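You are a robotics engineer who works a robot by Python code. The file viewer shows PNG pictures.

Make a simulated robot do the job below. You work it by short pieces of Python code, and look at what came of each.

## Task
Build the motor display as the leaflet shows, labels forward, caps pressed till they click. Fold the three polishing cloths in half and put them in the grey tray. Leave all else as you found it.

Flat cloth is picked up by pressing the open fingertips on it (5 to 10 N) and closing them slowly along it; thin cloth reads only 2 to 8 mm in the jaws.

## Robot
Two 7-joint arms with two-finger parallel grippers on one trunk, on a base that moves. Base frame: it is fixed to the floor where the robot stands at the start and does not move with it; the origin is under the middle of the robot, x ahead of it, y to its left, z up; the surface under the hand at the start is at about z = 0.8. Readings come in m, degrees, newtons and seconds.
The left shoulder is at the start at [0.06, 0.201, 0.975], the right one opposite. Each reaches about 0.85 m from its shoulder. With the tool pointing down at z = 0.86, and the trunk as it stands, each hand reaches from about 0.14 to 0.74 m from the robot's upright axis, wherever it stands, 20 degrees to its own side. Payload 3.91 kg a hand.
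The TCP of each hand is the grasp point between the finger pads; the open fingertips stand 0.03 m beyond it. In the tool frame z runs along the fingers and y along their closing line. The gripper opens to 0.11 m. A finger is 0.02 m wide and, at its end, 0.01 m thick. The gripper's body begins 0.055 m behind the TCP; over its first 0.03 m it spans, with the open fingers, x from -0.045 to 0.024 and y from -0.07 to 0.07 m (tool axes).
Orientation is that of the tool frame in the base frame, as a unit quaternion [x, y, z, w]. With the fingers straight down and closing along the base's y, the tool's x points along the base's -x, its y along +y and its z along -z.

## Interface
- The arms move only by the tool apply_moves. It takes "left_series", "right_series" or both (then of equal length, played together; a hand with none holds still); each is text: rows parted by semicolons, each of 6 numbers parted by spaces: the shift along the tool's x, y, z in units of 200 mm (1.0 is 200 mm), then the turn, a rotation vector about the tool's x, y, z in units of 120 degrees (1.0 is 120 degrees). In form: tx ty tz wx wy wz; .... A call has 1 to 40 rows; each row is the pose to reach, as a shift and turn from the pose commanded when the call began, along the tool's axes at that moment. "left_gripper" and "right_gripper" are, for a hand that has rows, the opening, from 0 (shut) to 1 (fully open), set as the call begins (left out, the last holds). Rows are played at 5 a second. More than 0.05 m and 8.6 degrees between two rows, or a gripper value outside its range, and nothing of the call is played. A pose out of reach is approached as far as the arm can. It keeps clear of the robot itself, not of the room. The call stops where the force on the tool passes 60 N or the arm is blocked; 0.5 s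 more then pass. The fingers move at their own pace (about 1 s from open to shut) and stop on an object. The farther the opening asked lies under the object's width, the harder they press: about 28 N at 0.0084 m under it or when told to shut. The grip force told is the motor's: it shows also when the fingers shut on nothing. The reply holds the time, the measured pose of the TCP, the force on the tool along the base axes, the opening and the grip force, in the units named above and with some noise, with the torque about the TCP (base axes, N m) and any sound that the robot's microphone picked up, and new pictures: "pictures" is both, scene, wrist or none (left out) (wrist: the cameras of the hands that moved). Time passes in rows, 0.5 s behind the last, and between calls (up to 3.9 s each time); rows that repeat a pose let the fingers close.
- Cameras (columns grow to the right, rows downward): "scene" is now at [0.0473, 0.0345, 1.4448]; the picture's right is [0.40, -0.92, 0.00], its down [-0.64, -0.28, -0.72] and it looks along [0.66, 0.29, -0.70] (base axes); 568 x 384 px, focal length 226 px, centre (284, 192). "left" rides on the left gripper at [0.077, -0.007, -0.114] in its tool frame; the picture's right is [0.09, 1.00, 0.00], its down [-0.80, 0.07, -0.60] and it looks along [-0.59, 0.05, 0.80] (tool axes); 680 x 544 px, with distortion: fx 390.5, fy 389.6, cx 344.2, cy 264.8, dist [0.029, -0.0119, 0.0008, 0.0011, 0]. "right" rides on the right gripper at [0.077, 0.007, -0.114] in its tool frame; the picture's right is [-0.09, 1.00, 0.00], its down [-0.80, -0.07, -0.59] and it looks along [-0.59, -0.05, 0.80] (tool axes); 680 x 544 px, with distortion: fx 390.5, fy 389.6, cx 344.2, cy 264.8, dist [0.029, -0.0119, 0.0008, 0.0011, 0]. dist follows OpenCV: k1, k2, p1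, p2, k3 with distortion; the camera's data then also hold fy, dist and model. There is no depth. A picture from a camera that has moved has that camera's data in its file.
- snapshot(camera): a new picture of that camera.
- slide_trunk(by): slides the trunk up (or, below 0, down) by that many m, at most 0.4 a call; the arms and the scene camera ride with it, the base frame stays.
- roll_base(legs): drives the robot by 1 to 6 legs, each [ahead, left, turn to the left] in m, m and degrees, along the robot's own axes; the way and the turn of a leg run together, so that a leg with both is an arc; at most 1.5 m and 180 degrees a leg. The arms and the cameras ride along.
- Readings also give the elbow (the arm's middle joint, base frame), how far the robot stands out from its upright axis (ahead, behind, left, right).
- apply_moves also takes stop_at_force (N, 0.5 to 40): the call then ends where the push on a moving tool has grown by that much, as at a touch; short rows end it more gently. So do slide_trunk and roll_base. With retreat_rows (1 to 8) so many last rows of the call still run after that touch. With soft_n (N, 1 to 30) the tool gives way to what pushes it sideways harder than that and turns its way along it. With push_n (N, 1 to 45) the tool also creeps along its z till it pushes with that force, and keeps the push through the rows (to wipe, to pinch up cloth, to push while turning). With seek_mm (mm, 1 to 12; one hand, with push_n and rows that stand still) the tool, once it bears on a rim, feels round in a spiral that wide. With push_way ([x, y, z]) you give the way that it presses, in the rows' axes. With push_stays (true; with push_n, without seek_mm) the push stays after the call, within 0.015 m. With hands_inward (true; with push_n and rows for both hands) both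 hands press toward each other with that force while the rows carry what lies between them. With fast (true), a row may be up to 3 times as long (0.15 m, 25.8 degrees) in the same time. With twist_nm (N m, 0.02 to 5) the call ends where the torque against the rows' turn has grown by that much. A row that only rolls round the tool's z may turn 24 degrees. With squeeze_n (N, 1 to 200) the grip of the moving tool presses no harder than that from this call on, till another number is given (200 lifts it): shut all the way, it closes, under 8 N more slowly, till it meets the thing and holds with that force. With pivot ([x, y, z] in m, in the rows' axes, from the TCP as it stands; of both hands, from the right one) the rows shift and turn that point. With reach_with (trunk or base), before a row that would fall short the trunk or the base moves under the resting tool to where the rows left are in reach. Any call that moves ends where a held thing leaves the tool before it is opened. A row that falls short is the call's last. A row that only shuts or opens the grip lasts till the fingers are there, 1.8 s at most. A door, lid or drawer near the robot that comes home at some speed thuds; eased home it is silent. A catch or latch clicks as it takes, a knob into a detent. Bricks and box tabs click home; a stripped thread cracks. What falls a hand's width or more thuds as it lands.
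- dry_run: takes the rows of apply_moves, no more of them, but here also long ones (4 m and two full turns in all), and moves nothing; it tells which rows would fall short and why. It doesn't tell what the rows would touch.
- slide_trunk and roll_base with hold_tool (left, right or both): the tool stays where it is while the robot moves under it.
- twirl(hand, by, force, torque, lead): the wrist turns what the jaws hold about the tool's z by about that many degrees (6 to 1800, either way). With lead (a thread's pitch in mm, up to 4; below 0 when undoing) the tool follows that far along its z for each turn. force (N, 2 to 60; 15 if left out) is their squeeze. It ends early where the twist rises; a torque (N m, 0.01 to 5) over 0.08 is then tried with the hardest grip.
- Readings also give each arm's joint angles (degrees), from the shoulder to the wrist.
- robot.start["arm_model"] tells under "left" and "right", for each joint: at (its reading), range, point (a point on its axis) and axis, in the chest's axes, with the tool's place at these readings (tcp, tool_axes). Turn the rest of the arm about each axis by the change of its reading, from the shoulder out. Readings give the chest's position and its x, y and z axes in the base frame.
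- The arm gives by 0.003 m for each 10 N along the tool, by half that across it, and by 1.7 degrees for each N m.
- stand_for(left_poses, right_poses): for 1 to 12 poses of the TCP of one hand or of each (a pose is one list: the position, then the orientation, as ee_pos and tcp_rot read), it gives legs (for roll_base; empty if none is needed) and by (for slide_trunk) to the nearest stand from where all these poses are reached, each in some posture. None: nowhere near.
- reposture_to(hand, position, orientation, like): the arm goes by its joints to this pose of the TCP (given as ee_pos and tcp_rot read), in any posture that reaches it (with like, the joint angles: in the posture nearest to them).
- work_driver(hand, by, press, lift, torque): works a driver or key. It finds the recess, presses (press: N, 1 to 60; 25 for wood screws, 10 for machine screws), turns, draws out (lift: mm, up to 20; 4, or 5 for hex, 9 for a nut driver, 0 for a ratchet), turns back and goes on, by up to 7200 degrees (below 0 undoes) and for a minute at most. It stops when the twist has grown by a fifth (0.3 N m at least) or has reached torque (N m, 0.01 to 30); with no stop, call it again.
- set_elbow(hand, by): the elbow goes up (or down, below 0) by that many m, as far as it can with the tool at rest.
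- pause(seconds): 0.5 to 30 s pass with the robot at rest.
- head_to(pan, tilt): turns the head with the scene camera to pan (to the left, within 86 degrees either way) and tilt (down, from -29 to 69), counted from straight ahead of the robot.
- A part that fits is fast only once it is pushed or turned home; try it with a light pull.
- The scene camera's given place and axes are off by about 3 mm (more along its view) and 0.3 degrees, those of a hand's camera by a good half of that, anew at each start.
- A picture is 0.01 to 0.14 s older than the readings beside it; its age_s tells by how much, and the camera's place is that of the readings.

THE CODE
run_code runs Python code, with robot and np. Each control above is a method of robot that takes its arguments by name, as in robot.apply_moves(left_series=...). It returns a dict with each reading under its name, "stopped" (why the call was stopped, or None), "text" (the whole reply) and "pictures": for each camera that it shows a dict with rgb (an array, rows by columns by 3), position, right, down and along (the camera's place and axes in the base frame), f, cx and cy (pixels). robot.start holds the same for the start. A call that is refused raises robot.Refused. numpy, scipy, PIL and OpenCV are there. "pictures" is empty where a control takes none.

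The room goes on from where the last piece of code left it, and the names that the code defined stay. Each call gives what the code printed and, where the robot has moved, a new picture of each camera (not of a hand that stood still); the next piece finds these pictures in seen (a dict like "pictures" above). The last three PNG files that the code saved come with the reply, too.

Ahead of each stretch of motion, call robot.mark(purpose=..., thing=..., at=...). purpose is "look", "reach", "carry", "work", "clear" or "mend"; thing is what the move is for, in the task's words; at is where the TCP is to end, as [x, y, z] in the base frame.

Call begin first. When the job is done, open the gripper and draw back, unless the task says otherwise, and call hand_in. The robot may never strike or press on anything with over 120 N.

Request:
begin()

```text
The code runs in /workdir/runs/start0.
time_s: 0.0
left_ee_pos: [0.4021, 0.4104, 1.0258]
left_tcp_rot: [0.0, 1.0, -0.001, -0.001]
left_wrist_force: [0.0, 0.0, 0.0]
left_torque: [0.0, 0.0, 0.0]
left_grip_width: 0.1098
left_grip_force: 0.1
left_joint angles: [16.7, 7.9, -1.1, 86.8, -19.2, 79.6, -15.3]
left_elbow: [0.104, 0.329, 1.285]
right_ee_pos: [0.4451, 0.0268, 1.0745]
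right_tcp_rot: [0.001, 1.0, -0.001, -0.001]
right_wrist_force: [0.0, 0.0, 0.0]
right_torque: [0.0, 0.0, 0.0]
right_grip_width: 0.1098
right_grip_force: 0.2
right_joint angles: [-48.2, 35.6, -14.9, 68.2, -7.7, 88.9, 36.1]
right_elbow: [0.191, -0.158, 1.284]
trunk travel left (down, up): [-0.419, 0.171]
robot x, y, heading: [-0.0036, 0.0021, -0.1]
stands out: [0.5, 0.29, 0.48, 0.3]
chest position: [0.0015, 0.001, 0.9781]
chest axes: [[1.0, 0.0, -0.0016], [0.0, 1.0, -0.001], [0.0016, 0.001, 1.0]]
head pan, tilt: [23.7, 44.2]
at 0 s; pictures: scene, right, left
```

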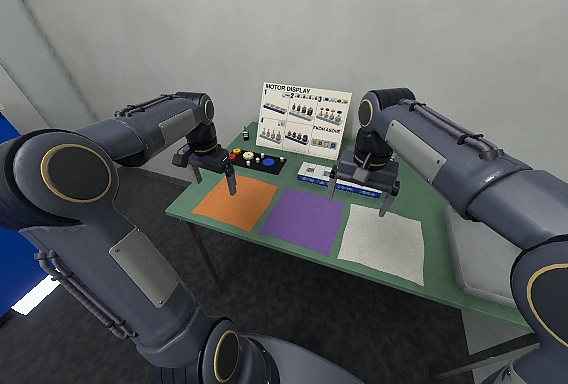

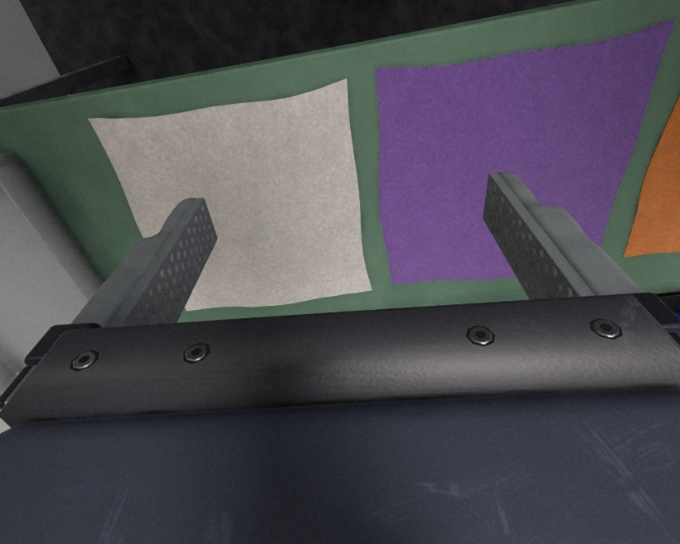

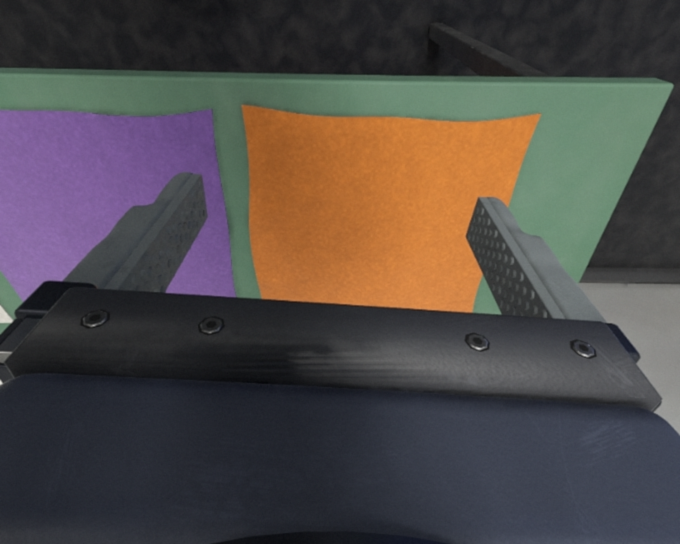

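```python
from PIL import Image
import cv2, json
print(robot.start.keys())
s=robot.start
for k,v in s['pictures'].items():
    print(k,{a:(b if a!='rgb' else b.shape) for a,b in v.items()})
print(json.dumps(s['arm_model'],default=str))
im=s['pictures']['scene']['rgb']
Image.fromarray(im[70:230,200:420]).resize((1320,960),Image.LANCZOS).save('a.png')
Image.fromarray(im).resize((1704,1152),Image.LANCZOS).save('b.png')
```

```text
dict_keys(['stopped', 'text', 'time_s', 'left_ee_pos', 'left_tcp_rot', 'left_wrist_force', 'left_torque', 'left_grip_width', 'left_grip_force', 'left_joint angles', 'left_elbow', 'right_ee_pos', 'right_tcp_rot', 'right_wrist_force', 'right_torque', 'right_grip_width', 'right_grip_force', 'right_joint angles', 'right_elbow', 'trunk travel left (down, up)', 'robot x, y, heading', 'stands out', 'chest position', 'chest axes', 'head pan, tilt', 'pictures', 'arm_model'])
scene {'position': array([0.0473, 0.0345, 1.4448]), 'right': array([ 4.017e-01, -9.158e-01,  3.000e-04]), 'down': array([-0.6392, -0.2806, -0.716 ]), 'along': array([ 0.6558,  0.2874, -0.6981]), 'f': 225.5, 'cx': 284.0, 'cy': 192.0, 'age_s': 0.037, 'rgb': (384, 568, 3)}
right {'position': array([0.3684, 0.0352, 1.1892]), 'right': array([ 0.0895,  0.996 , -0.003 ]), 'down': array([ 0.8027, -0.0703,  0.5922]), 'along': array([ 0.5896, -0.0554, -0.8058]), 'f': 390.5, 'cx': 344.2, 'cy': 264.8, 'fy': 389.6, 'dist': array([ 0.029 , -0.0119,  0.0008,  0.0011,  0.    ]), 'model': 'radial', 'age_s': 0.038, 'rgb': (544, 680, 3)}
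left {'position': array([0.3251, 0.4035, 1.1407]), 'right': array([-0.0877,  0.9961, -0.0021]), 'down': array([0.802 , 0.0718, 0.5931]), 'along': array([ 0.591 ,  0.0503, -0.8052]), 'f': 390.5, 'cx': 344.2, 'cy': 264.8, 'fy': 389.6, 'dist': array([ 0.029 , -0.0119,  0.0008,  0.0011,  0.    ]), 'model': 'radial', 'age_s': 0.034, 'rgb': (544, 680, 3)}
{"left": {"at": [16.72, 7.86, -1.08, 86.75, -19.22, 79.59, -15.26], "range": [[-129.0, 129.0], [-84.0, 118.0], [-147.0, 147.0], [2.0, 152.0], [-164.0, 164.0], [-115.0, 115.0], [-172.0, 172.0]], "point": [[0.0587, 0.1454, -0.1537], [0.0585, 0.2004, -0.0025], [0.0716, 0.2385, 0.0906], [0.1022, 0.3274, 0.3077], [0.197, 0.3532, 0.2899], [0.3984, 0.4082, 0.2521], [0.3986, 0.4082, 0.1821]], "axis": [[-0.0015, 0.3419, 0.9397], [-0.2871, 0.9, -0.3279], [-0.1295, -0.3757, -0.9177], [-0.305, 0.8957, -0.3236], [-0.9493, -0.2589, 0.1783], [-0.263, 0.9648, 0.0003], [-0.0023, -0.0009, 1.0]], "slides": [false, false, false, false, false, false, false], "tcp": [0.3989, 0.4083, 0.0471], "tool_axes": [[-1.0, 0.0002, -0.0023], [0.0002, 1.0, 0.0009], [0.0023, 0.0009, -1.0]]}, "right": {"at": [-48.19, 35.64, -14.91, 68.16, -7.67, 88.93, 36.12], "range": [[-129.0, 129.0], [-84.0, 118.0], [-147.0, 147.0], [2.0, 152.0], [-164.0, 164.0], [-115.0, 115.0], [-172.0, 172.0]], "point": [[0.0587, -0.1471, -0.154], [0.0585, -0.2024, -0.0029], [0.0977, -0.1894, 0.0897], [0.1893, -0.159, 0.3057], [0.27, -0.1003, 0.3039], [0.4415, 0.0245, 0.3001], [0.4416, 0.0245, 0.2301]], "axis": [[0.0015, 0.3439, -0.939], [-0.7457, 0.626, 0.2281], [0.387, 0.1284, 0.9131], [-0.5811, 0.8028, 0.1334], [0.8085, 0.5882, -0.0181], [-0.5883, 0.8087, -0.0001], [0.0006, 0.0004, -1.0]], "slides": [false, false, false, false, false, false, false], "tcp": [0.4417, 0.0246, 0.0951], "tool_axes":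 [[-1.0, 0.0015, -0.0006], [0.0015, 1.0, 0.0004], [0.0006, 0.0004, -1.0]]}}
at 0 s; pictures: a.png, b.png
```

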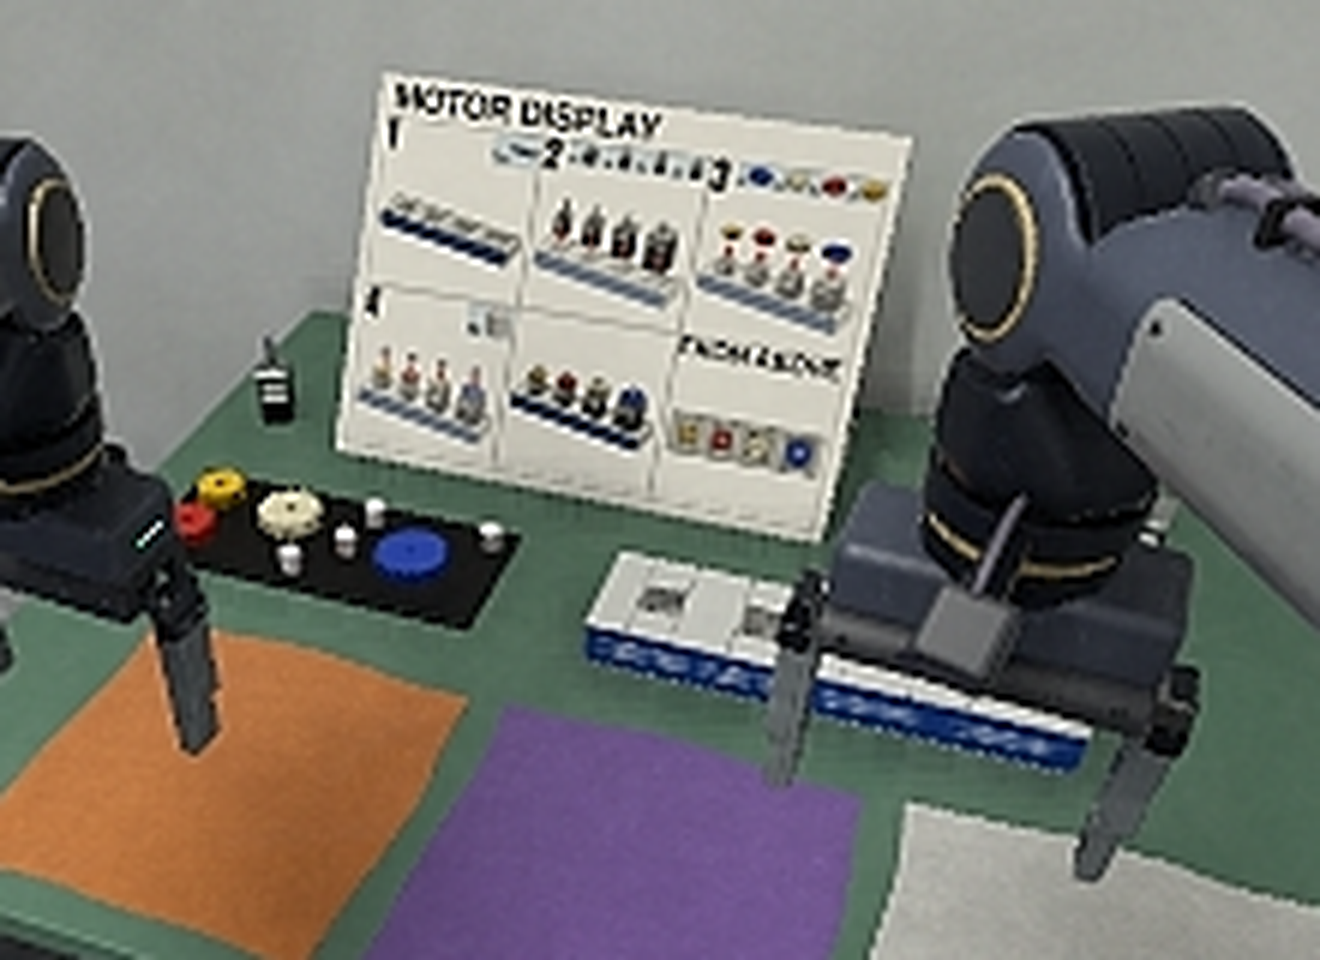

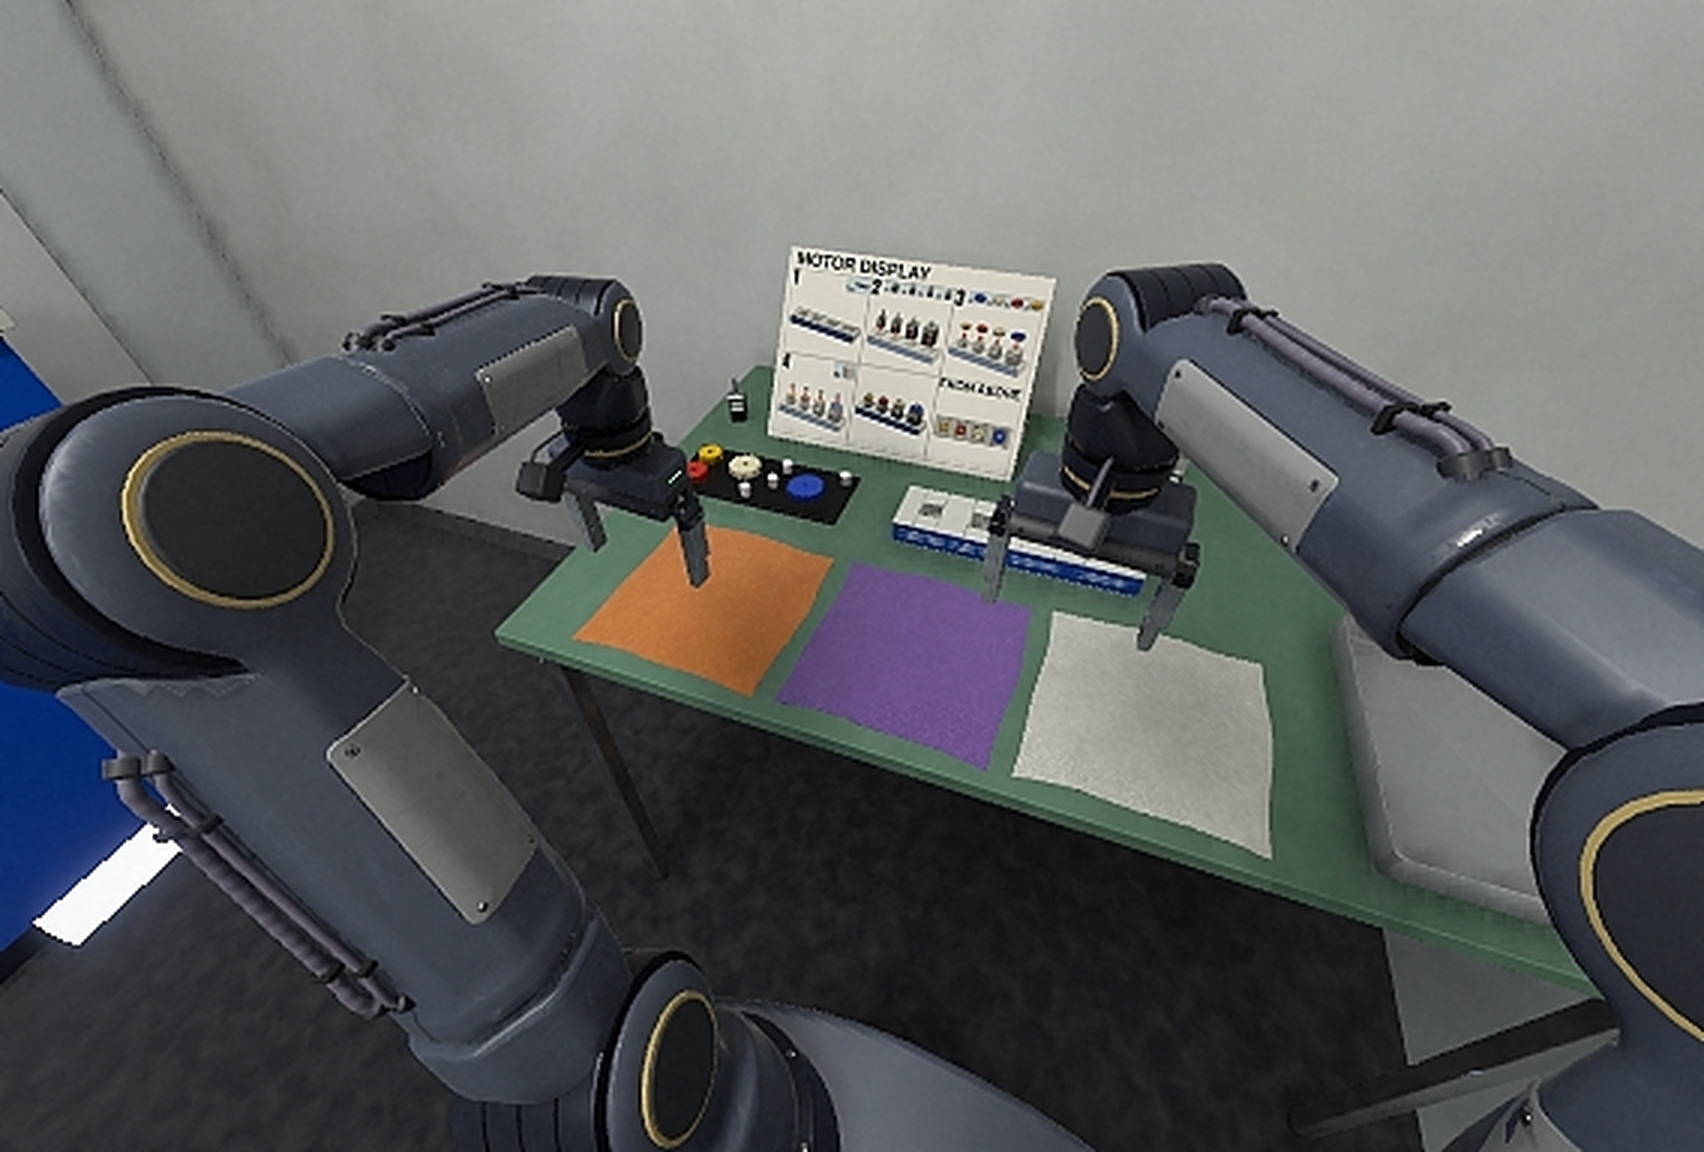

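```python
from scipy.spatial.transform import Rotation as Rot, Slerp
from PIL import ImageDraw
def K_of(p):
    return np.array([[p['f'],0,p['cx']],[0,p.get('fy',p['f']),p['cy']],[0,0,1.]])
def D_of(p):
    return np.array(p.get('dist',np.zeros(5)),float)
def Rc(p):
    return np.stack([p['right'],p['down'],p['along']],1)
def ray(p,uv):
    uv=np.array(uv,float).reshape(-1,1,2)
    n=cv2.undistortPoints(uv,K_of(p),D_of(p)).reshape(-1,2)
    d=np.c_[n,np.ones(len(n))]@Rc(p).T
    return d/np.linalg.norm(d,axis=1,keepdims=True)
def hit(p,uv,z):
    d=ray(p,uv); o=np.array(p['position'])
    t=(z-o[2])/d[:,2]
    r=o+d*t[:,None]
    return r[0] if len(r)==1 else r
def proj(p,X):
    X=np.array(X,float).reshape(-1,3)
    c=(X-np.array(p['position']))@Rc(p)
    x=c[:,0]/c[:,2]; y=c[:,1]/c[:,2]
    k1,k2,p1,p2,k3=D_of(p)
    r2=x*x+y*y; rad=1+k1*r2+k2*r2**2+k3*r2**3
    xd=x*rad+2*p1*x*y+p2*(r2+2*x*x); yd=y*rad+p1*(r2+2*y*y)+2*p2*x*y
    K=K_of(p)
    uv=np.stack([K[0,0]*xd+K[0,2],K[1,1]*yd+K[1,2]],1)
    uv[(c[:,2]<=0)|(r2>3)]=-1000
    return uv
def tri(obs):
    A=np.zeros((3,3));b=np.zeros(3)
    for p,uv in obs:
        d=ray(p,uv)[0];M=np.eye(3)-np.outer(d,d);A+=M;b+=M@np.array(p['position'])
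    X=np.linalg.solve(A,b)
    res=[np.linalg.norm(np.cross(X-np.array(p['position']),ray(p,uv)[0])) for p,uv in obs]
    return X,np.round(res,4)
def ortho(p,z,x0,x1,y0,y1,res=0.001,grid=0.05,name=None):
    # picture: up=+x, left=+y
    xs=np.arange(x1,x0,-res); ys=np.arange(y1,y0,-res)
    XX,YY=np.meshgrid(xs,ys,indexing='ij')
    uv=proj(p,np.stack([XX.ravel(),YY.ravel(),np.full(XX.size,z)],1)).astype(np.float32)
    o=cv2.remap(p['rgb'],uv[:,0].reshape(XX.shape),uv[:,1].reshape(XX.shape),cv2.INTER_CUBIC)
    im=Image.fromarray(o)
    if grid:
        d=ImageDraw.Draw(im,'RGBA')
        for x in np.arange(np.ceil(x0/grid)*grid,x1,grid):
            r=(x1-x)/res; d.line([(0,r),(im.width,r)],fill=(0,255,255,70)); d.text((2,r),'%.3f'%x,fill=(255,255,0,255))
        for y in np.arange(np.ceil(y0/grid)*grid,y1,grid):
            c=(y1-y)/res; d.line([(c,0),(c,im.height)],fill=(0,255,255,70)); d.text((c+2,2),'%.3f'%y,fill=(255,255,0,255))
    if name: im.save(name)
    return im
def crop(p,u0,v0,u1,v1,k=4,name=None,ticks=20):
    rgb=p['rgb'] if isinstance(p,dict) else p
    im=Image.fromarray(rgb[v0:v1,u0:u1]).resize(((u1-u0)*k,(v1-v0)*k),Image.BICUBIC)
    if ticks:
        d=ImageDraw.Draw(im,'RGBA')
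        for u in range(int(np.ceil(u0/ticks))*ticks,u1,ticks):
            c=(u-u0+.5)*k; d.line([(c,0),(c,10)],fill=(255,0,0,255)); d.text((c+2,10),str(u),fill=(255,0,0,255))
        for v in range(int(np.ceil(v0/ticks))*ticks,v1,ticks):
            r=(v-v0+.5)*k; d.line([(0,r),(10,r)],fill=(255,0,0,255)); d.text((12,r-4),str(v),fill=(255,0,0,255))
    if name: im.save(name)
    return im
P0=s['pictures']
ortho(P0['scene'],0.8,0.2,1.1,-0.6,0.8,0.001,0.1,'a.png')
# table height by triangulating cloth corners
print(tri([(P0['scene'],(575/3,637/3)),(P0['left'],(540,114))]))
print(tri([(P0['scene'],(752/3,696/3)),(P0['left'],(243,104))]))
print(tri([(P0['scene'],(777/3,701/3)),(P0['left'],(213,108)),(P0['right'],(675,21))]))
print(tri([(P0['scene'],(1013/3,776/3)),(P0['right'],(347,78))]))
print(tri([(P0['scene'],(1271/3,857/3)),(P0['right'],(89,118))]))
print(tri([(P0['scene'],(1053/3,612/3)),(P0['right'],(371,291))]))
```

```text
(array([0.4029491 , 0.56321007, 0.81549562]), array([0.0037, 0.0037]))
(array([0.41987927, 0.32569739, 0.80245125]), array([0.0033, 0.0033]))
(array([0.4248055 , 0.29973165, 0.80368747]), array([0.0059, 0.0039, 0.003 ]))
(array([0.44096663, 0.02749607, 0.80803591]), array([0.0025, 0.0025]))
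(array([ 0.45596405, -0.21826151,  0.80634475]), array([0.0016, 0.0016]))
(array([0.70526685, 0.03713606, 0.7915907 ]), array([0.0023, 0.0023]))
at 0 s; pictures: a.png
```

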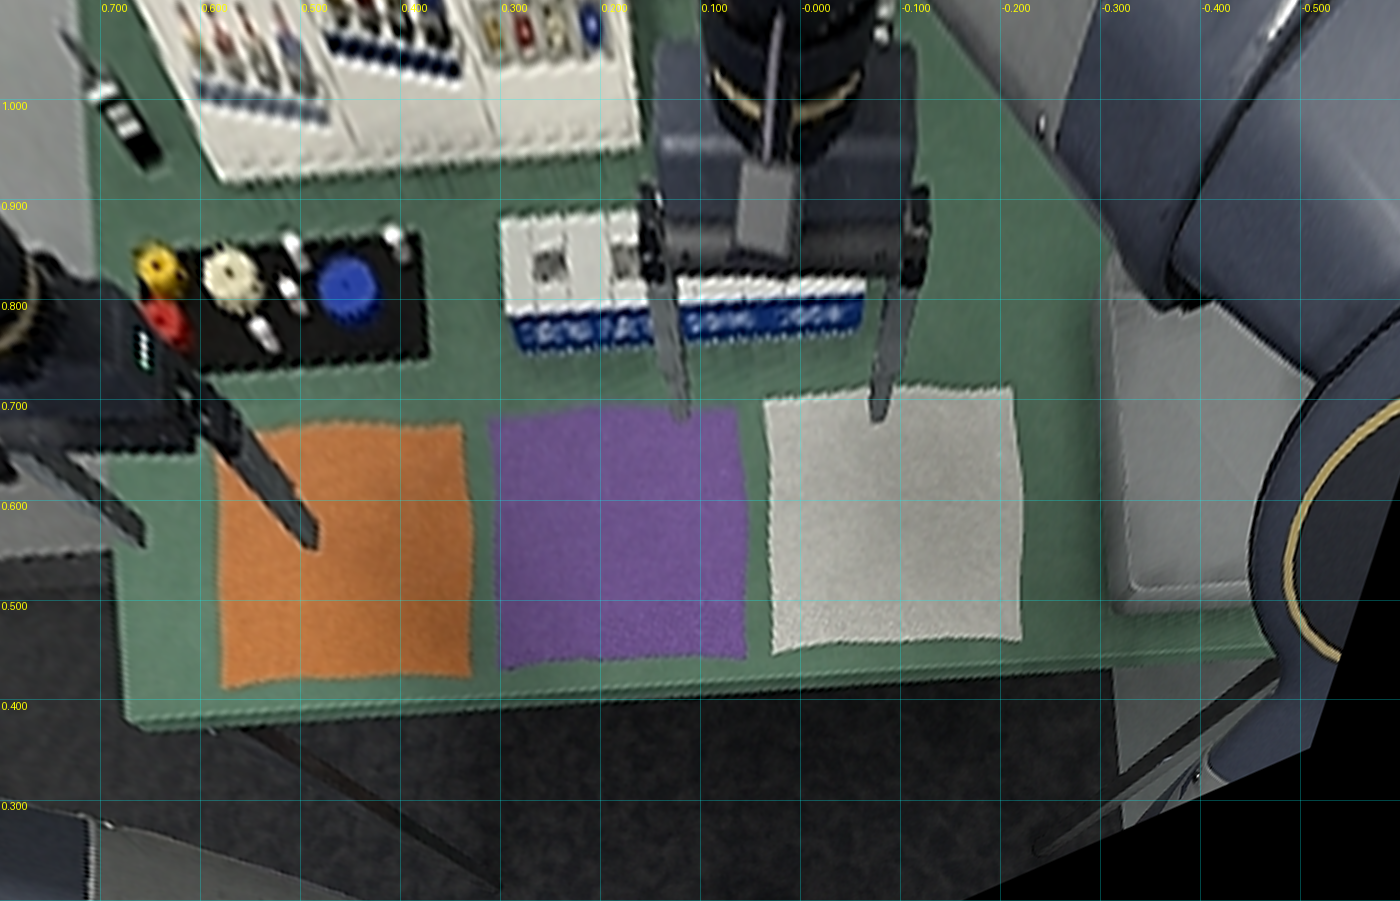

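```python
ST={'r':s}
def upd(r):
    if 'left_ee_pos' in r or 'right_ee_pos' in r:
        d=dict(ST['r']); d.update(r); ST['r']=d
    return r
def pose(h):
    r=ST['r']; return np.array(r[h+'_ee_pos'],float), Rot.from_quat(r[h+'_tcp_rot'])
R0=Rot.from_matrix(np.array([[-1,0,0],[0,1,0],[0,0,-1.]]))
def ori(yaw=0,tilt=0,roll=0):
    # tool down, leaned 'tilt' so the fingers point forward (along yaw), rolled about its own z
    return Rot.from_euler('z',yaw,degrees=True)*Rot.from_euler('y',-tilt,degrees=True)*R0*Rot.from_euler('z',roll,degrees=True)
def dense(p0,r0,wps,blend=0.03):
    P=[np.array(p0,float)]+[np.array(w[0],float) for w in wps]
    Rs=[r0]
    for w in wps: Rs.append(w[1] if len(w)>1 and w[1] is not None else Rs[-1])
    pp=[P[0]];qq=[Rs[0].as_quat()]
    for i in range(1,len(P)):
        L=max(np.linalg.norm(P[i]-P[i-1]),np.degrees((Rs[i-1].inv()*Rs[i]).magnitude())/8.6*0.05)
        n=max(1,int(np.ceil(L/0.001)))
        t=np.arange(1,n+1)/n
        pp+=list(P[i-1]+(P[i]-P[i-1])*t[:,None])
        qq+=list(Slerp([0,1],Rot.concatenate([Rs[i-1],Rs[i]]))(t).as_quat())
    pp=np.array(pp);qq=np.array(qq)
    for i in range(1,len(qq)):
        if qq[i]@qq[i-1]<0: qq[i]=-qq[i]
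    k=int(blend/0.001)
    if k>0 and len(wps)>1:
        N=len(pp);p2=pp.copy();q2=qq.copy()
        for i in range(N):
            w=min(k,i,N-1-i)
            p2[i]=pp[i-w:i+w+1].mean(0);q2[i]=qq[i-w:i+w+1].mean(0)
        pp=p2;qq=q2/np.linalg.norm(q2,axis=1,keepdims=True)
    RR=Rot.from_quat(qq)
    ds=np.maximum(np.linalg.norm(np.diff(pp,axis=0),axis=1),np.degrees((RR[:-1].inv()*RR[1:]).magnitude())/8.6*0.05)
    return pp,RR,np.r_[0,np.cumsum(ds+1e-9)]
def prof(n):
    v=np.ones(n)
    if n>=3: v[0]=0.6;v[-1]=0.4
    if n>=6: v[0]=0.45;v[1]=0.85;v[-2]=0.7;v[-1]=0.3
    return np.cumsum(v)/v.sum(), v.sum()
def nrows(L,step):
    n=1
    while L/prof(n)[1]>step: n+=1
    return n
def rows_for(p0,r0,D,n):
    pp,RR,S=D
    f=prof(n)[0]*S[-1]
    f=np.clip(f,0,S[-1])
    pos=np.stack([np.interp(f,S,pp[:,k]) for k in range(3)],1)
    rs=Slerp(S,RR)(f)
    return np.c_[r0.inv().apply(pos-p0)/0.2,np.degrees((r0.inv()*rs).as_rotvec())/120]
def txt(rows): return '; '.join(' '.join('%.5f'%x for x in r) for r in rows)
def brief(r,hs=('left','right')):
    print('t',r.get('time_s'),'stopped:',r.get('stopped'))
    for h in hs:
        if h+'_ee_pos' in r:
            R=Rot.from_quat(r[h+'_tcp_rot']).as_matrix()
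            print(' ',h,r[h+'_ee_pos'],'z',np.round(R[:,2],3),'y',np.round(R[:,1],3),'F',r[h+'_wrist_force'],'T',r[h+'_torque'],'w',r[h+'_grip_width'],'gf',r[h+'_grip_force'],'q',r[h+'_joint angles'])
    known=('time_s','left_','right_','trunk travel','robot x','stands out','chest ','head pan')
    for l in r['text'].split('\n'):
        if l and not l.startswith(known): print('  #',l)
def go(left=None,right=None,step=0.042,blend=0.03,hold=0,pre=0,dry=False,lg=None,rg=None,ref={},quiet=False,**kw):
    W={h:w for h,w in (('left',left),('right',right)) if w is not None}
    st={h:ref.get(h,pose(h)) for h in W}
    D={h:dense(*st[h],W[h],blend) for h in W}
    n=max(nrows(D[h][2][-1],step) for h in W)
    a={}
    for h in W:
        rows=rows_for(*st[h],D[h],n)
        if pre: rows=np.r_[np.zeros((pre,6)),rows]
        if hold: rows=np.r_[rows,np.repeat(rows[-1:],hold,0)]
        a[h+'_series']=txt(rows)
    if dry:
        r=robot.dry_run(**a); print(n,'rows;',r['text']); return r
    if lg is not None: a['left_gripper']=float(np.clip(lg/0.11,0,1))
    if rg is not None: a['right_gripper']=float(np.clip(rg/0.11,0,1))
    r=upd(robot.apply_moves(**a,**kw))
    if not quiet: brief(r,tuple(W))
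    return r
def snap(c):
    return robot.snapshot(camera=c)['pictures'][c]
LW=[([0.60,0.42,1.06],ori(0,42))]
RW=[([0.52,-0.24,1.08],ori(8,35))]
go(LW,RW,dry=True)
```

```text
9 rows; every row is in reach
at 0 s; pictures: scene
```

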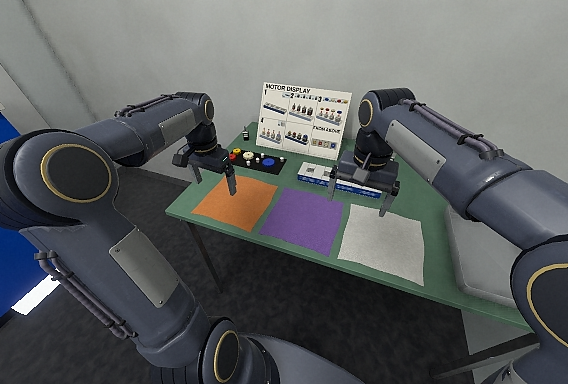

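```python
robot.mark(purpose='look',thing='leaflet and motor display parts',at=[0.60,0.42,1.06])
r=go(LW,RW)
```

```text
t 3.0 stopped: None
  left [0.5987, 0.4185, 1.0602] z [ 0.672 -0.001 -0.741] y [0.002 1.    0.001] F [0.6, 0.5, 0.6] T [-0.04, 0.12, -0.02] w 0.1098 gf 0.1 q [19.6, 18.4, 3.4, 76.3, -5.9, 39.5, -21.8]
  right [0.5185, -0.2409, 1.0797] z [ 0.571  0.083 -0.817] y [-0.143  0.99   0.001] F [0.4, -0.9, -0.2] T [0.09, 0.04, 0.1] w 0.1098 gf 0.1 q [-27.5, 6.7, -23.2, 95.5, -17.1, 45.2, -0.7]
  # left joints allow a turn about the tool's z of: [170.0, -230.0]
  # right joints allow a turn about the tool's z of: [230.0, -170.0]
at 3 s; pictures: scene, right, left
```

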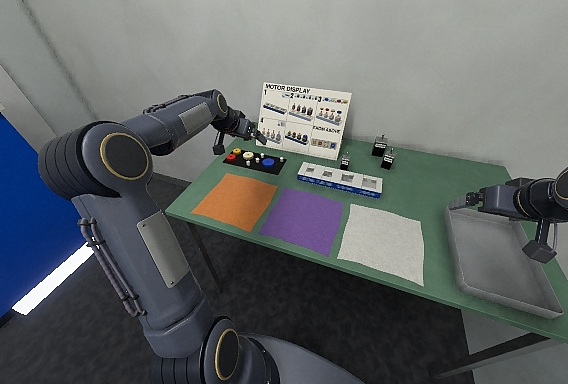

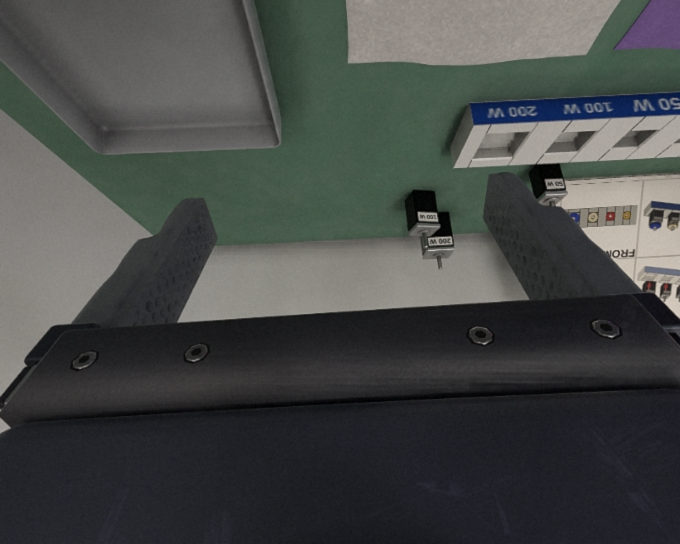

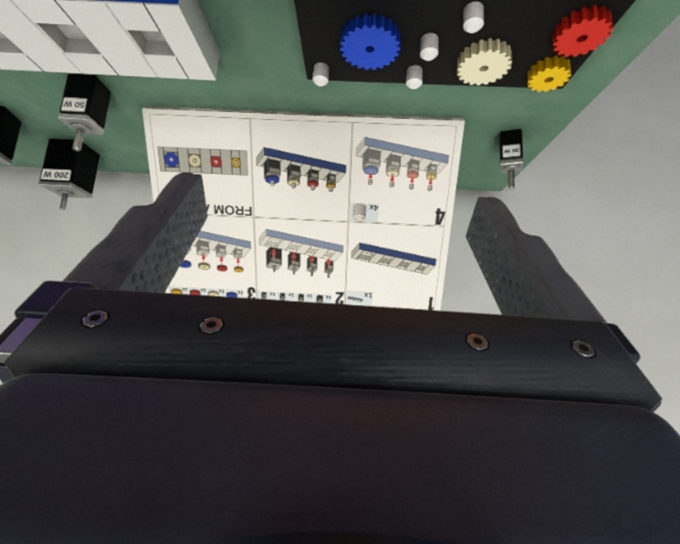

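```python
P1=dict(seen)
def avg(c,n=6):
    ps=[snap(c) for i in range(n)]
    p=dict(ps[-1]); p['rgb']=np.clip(np.mean([q['rgb'].astype(float) for q in ps],0)+.5,0,255).astype(np.uint8)
    return p
P1={c:avg(c) for c in ('scene','left','right')}
print(ST['r']['time_s'],robot.snapshot(camera='scene')['text'][:200])
crop(P1['left'],130,95,480,315,4,ticks=0).rotate(180).save('a.png')
crop(P1['right'],390,80,680,300,4,ticks=0).rotate(180).save('b.png')
crop(P1['scene'],210,70,410,210,7,'c.png')
```

```text
3.0 taken
at 3 s; pictures: a.png, b.png, c.png
```

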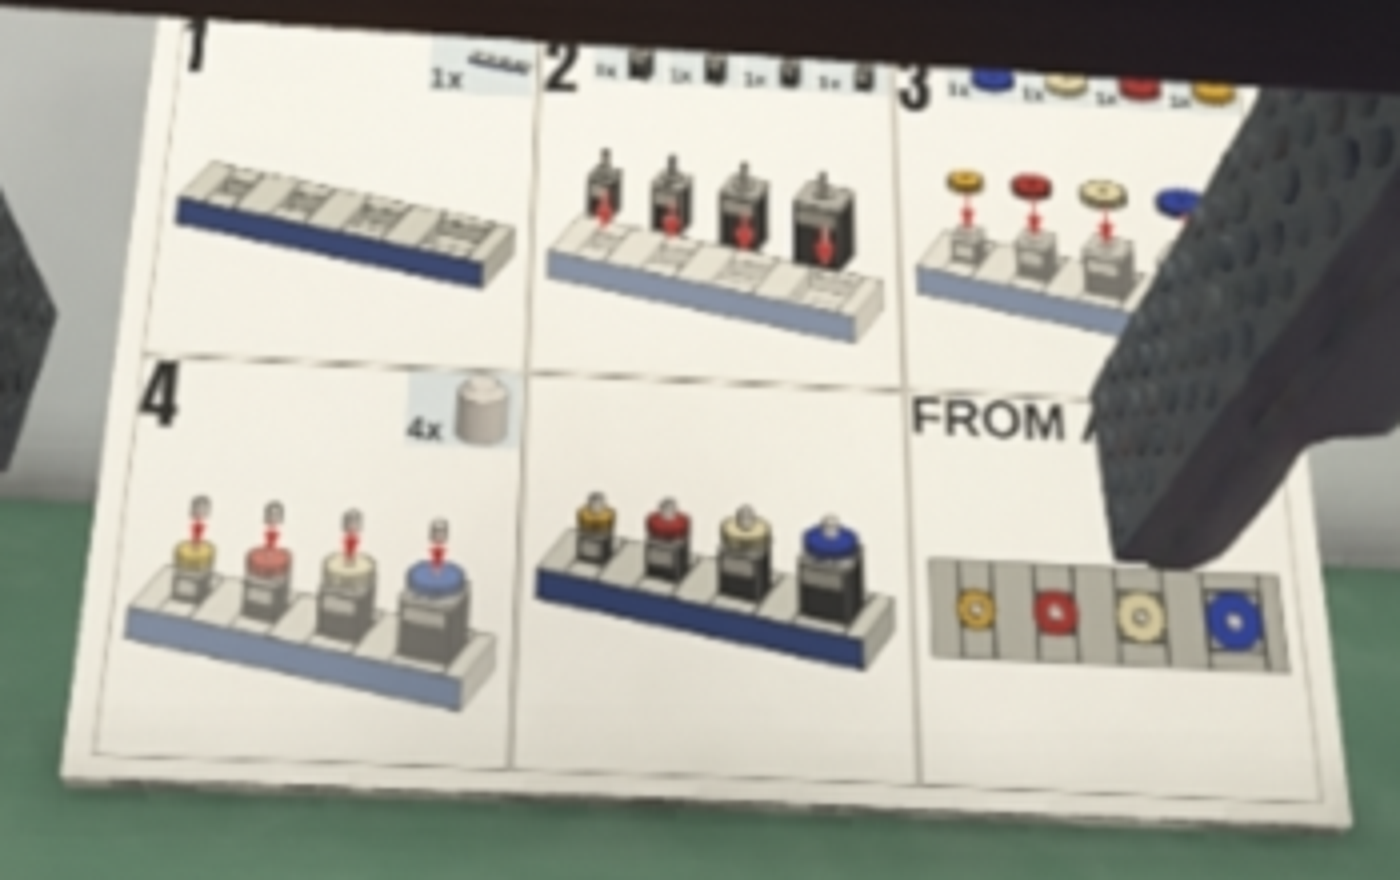

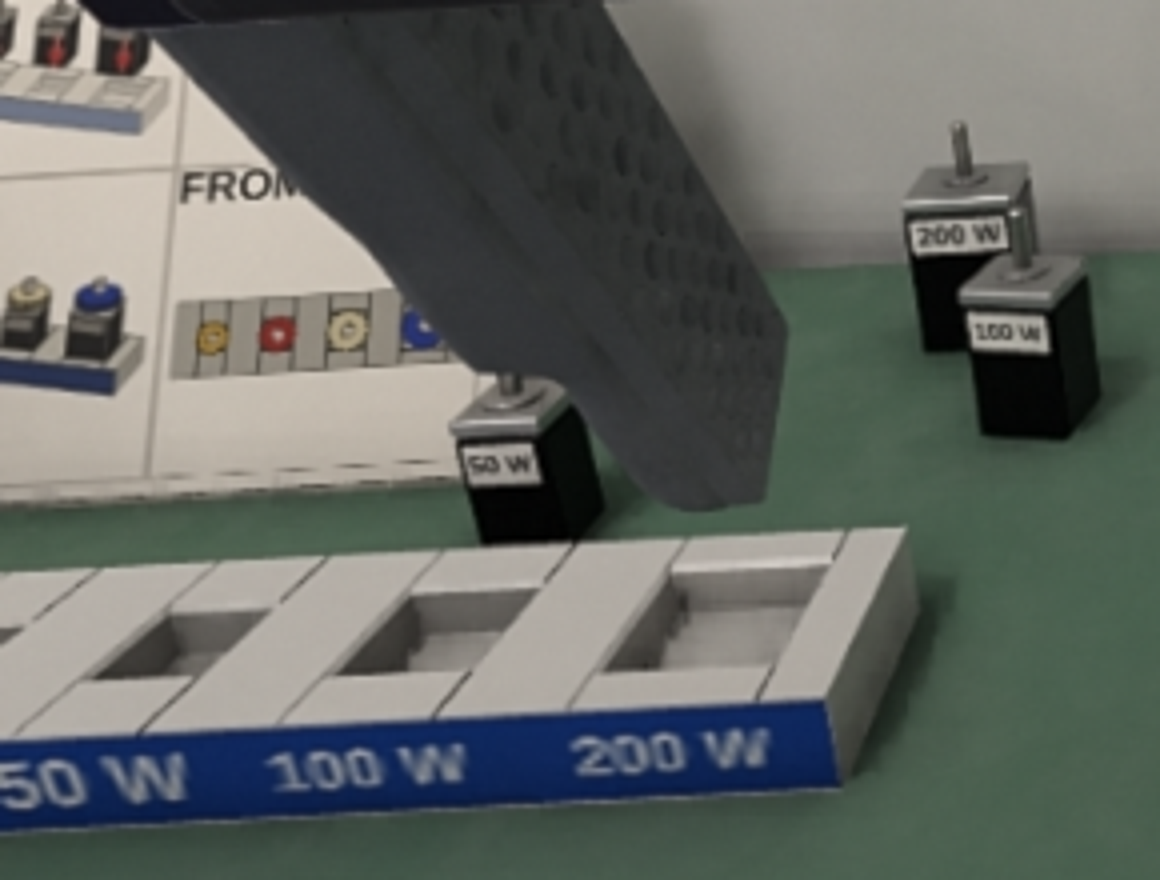

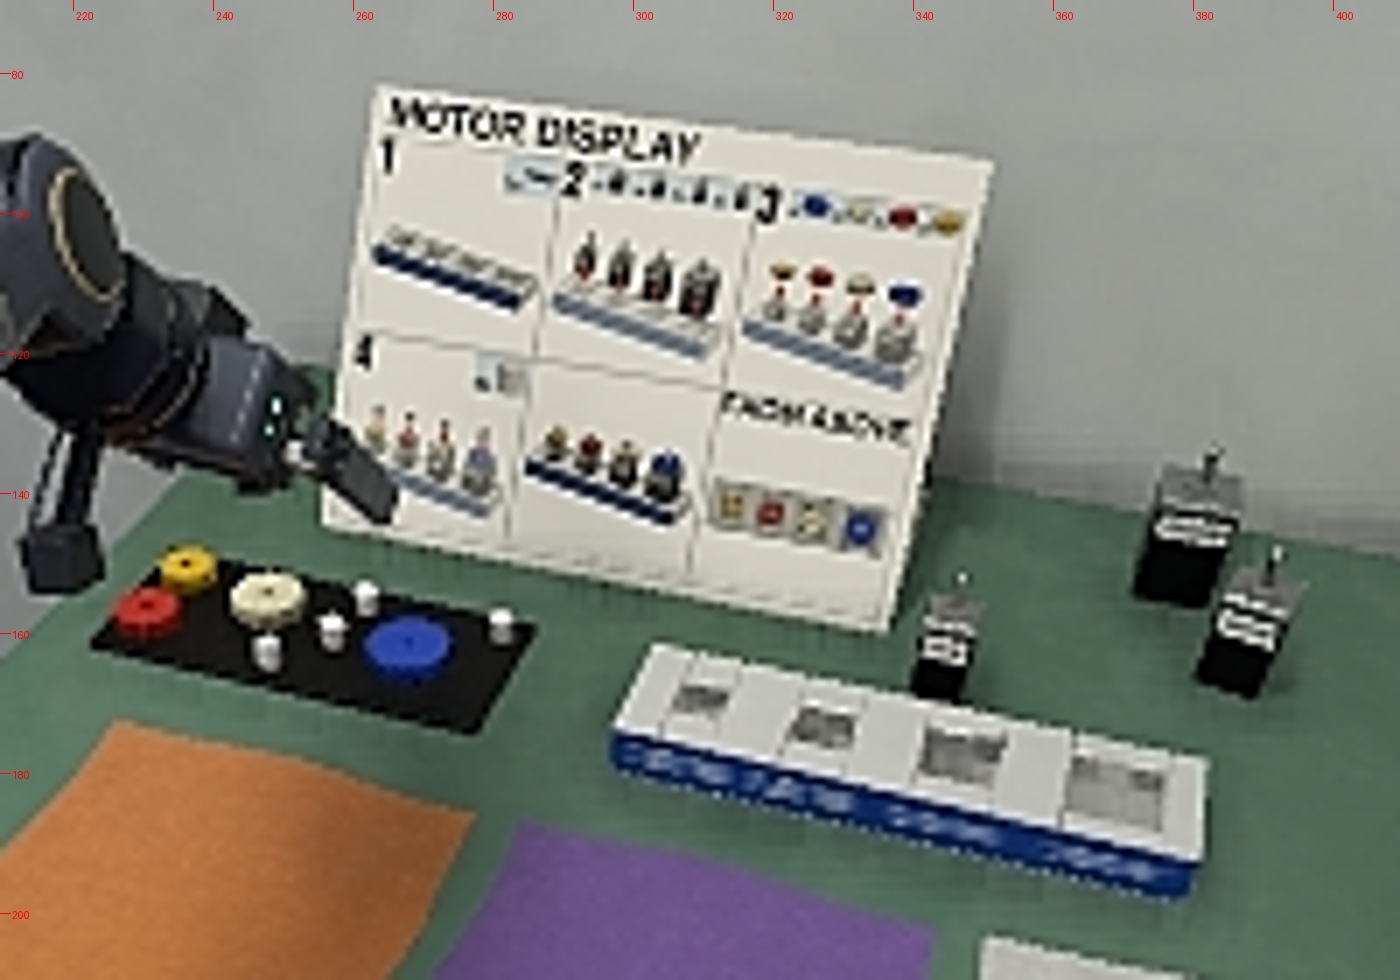

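```python
crop(P1['left'],0,0,230,220,6,'a.png',10)
crop(P1['right'],390,80,680,280,5,'b.png',10)
crop(P1['left'],290,0,640,200,4,'c.png',10)
```

```text
at 3 s; pictures: a.png, b.png, c.png
```

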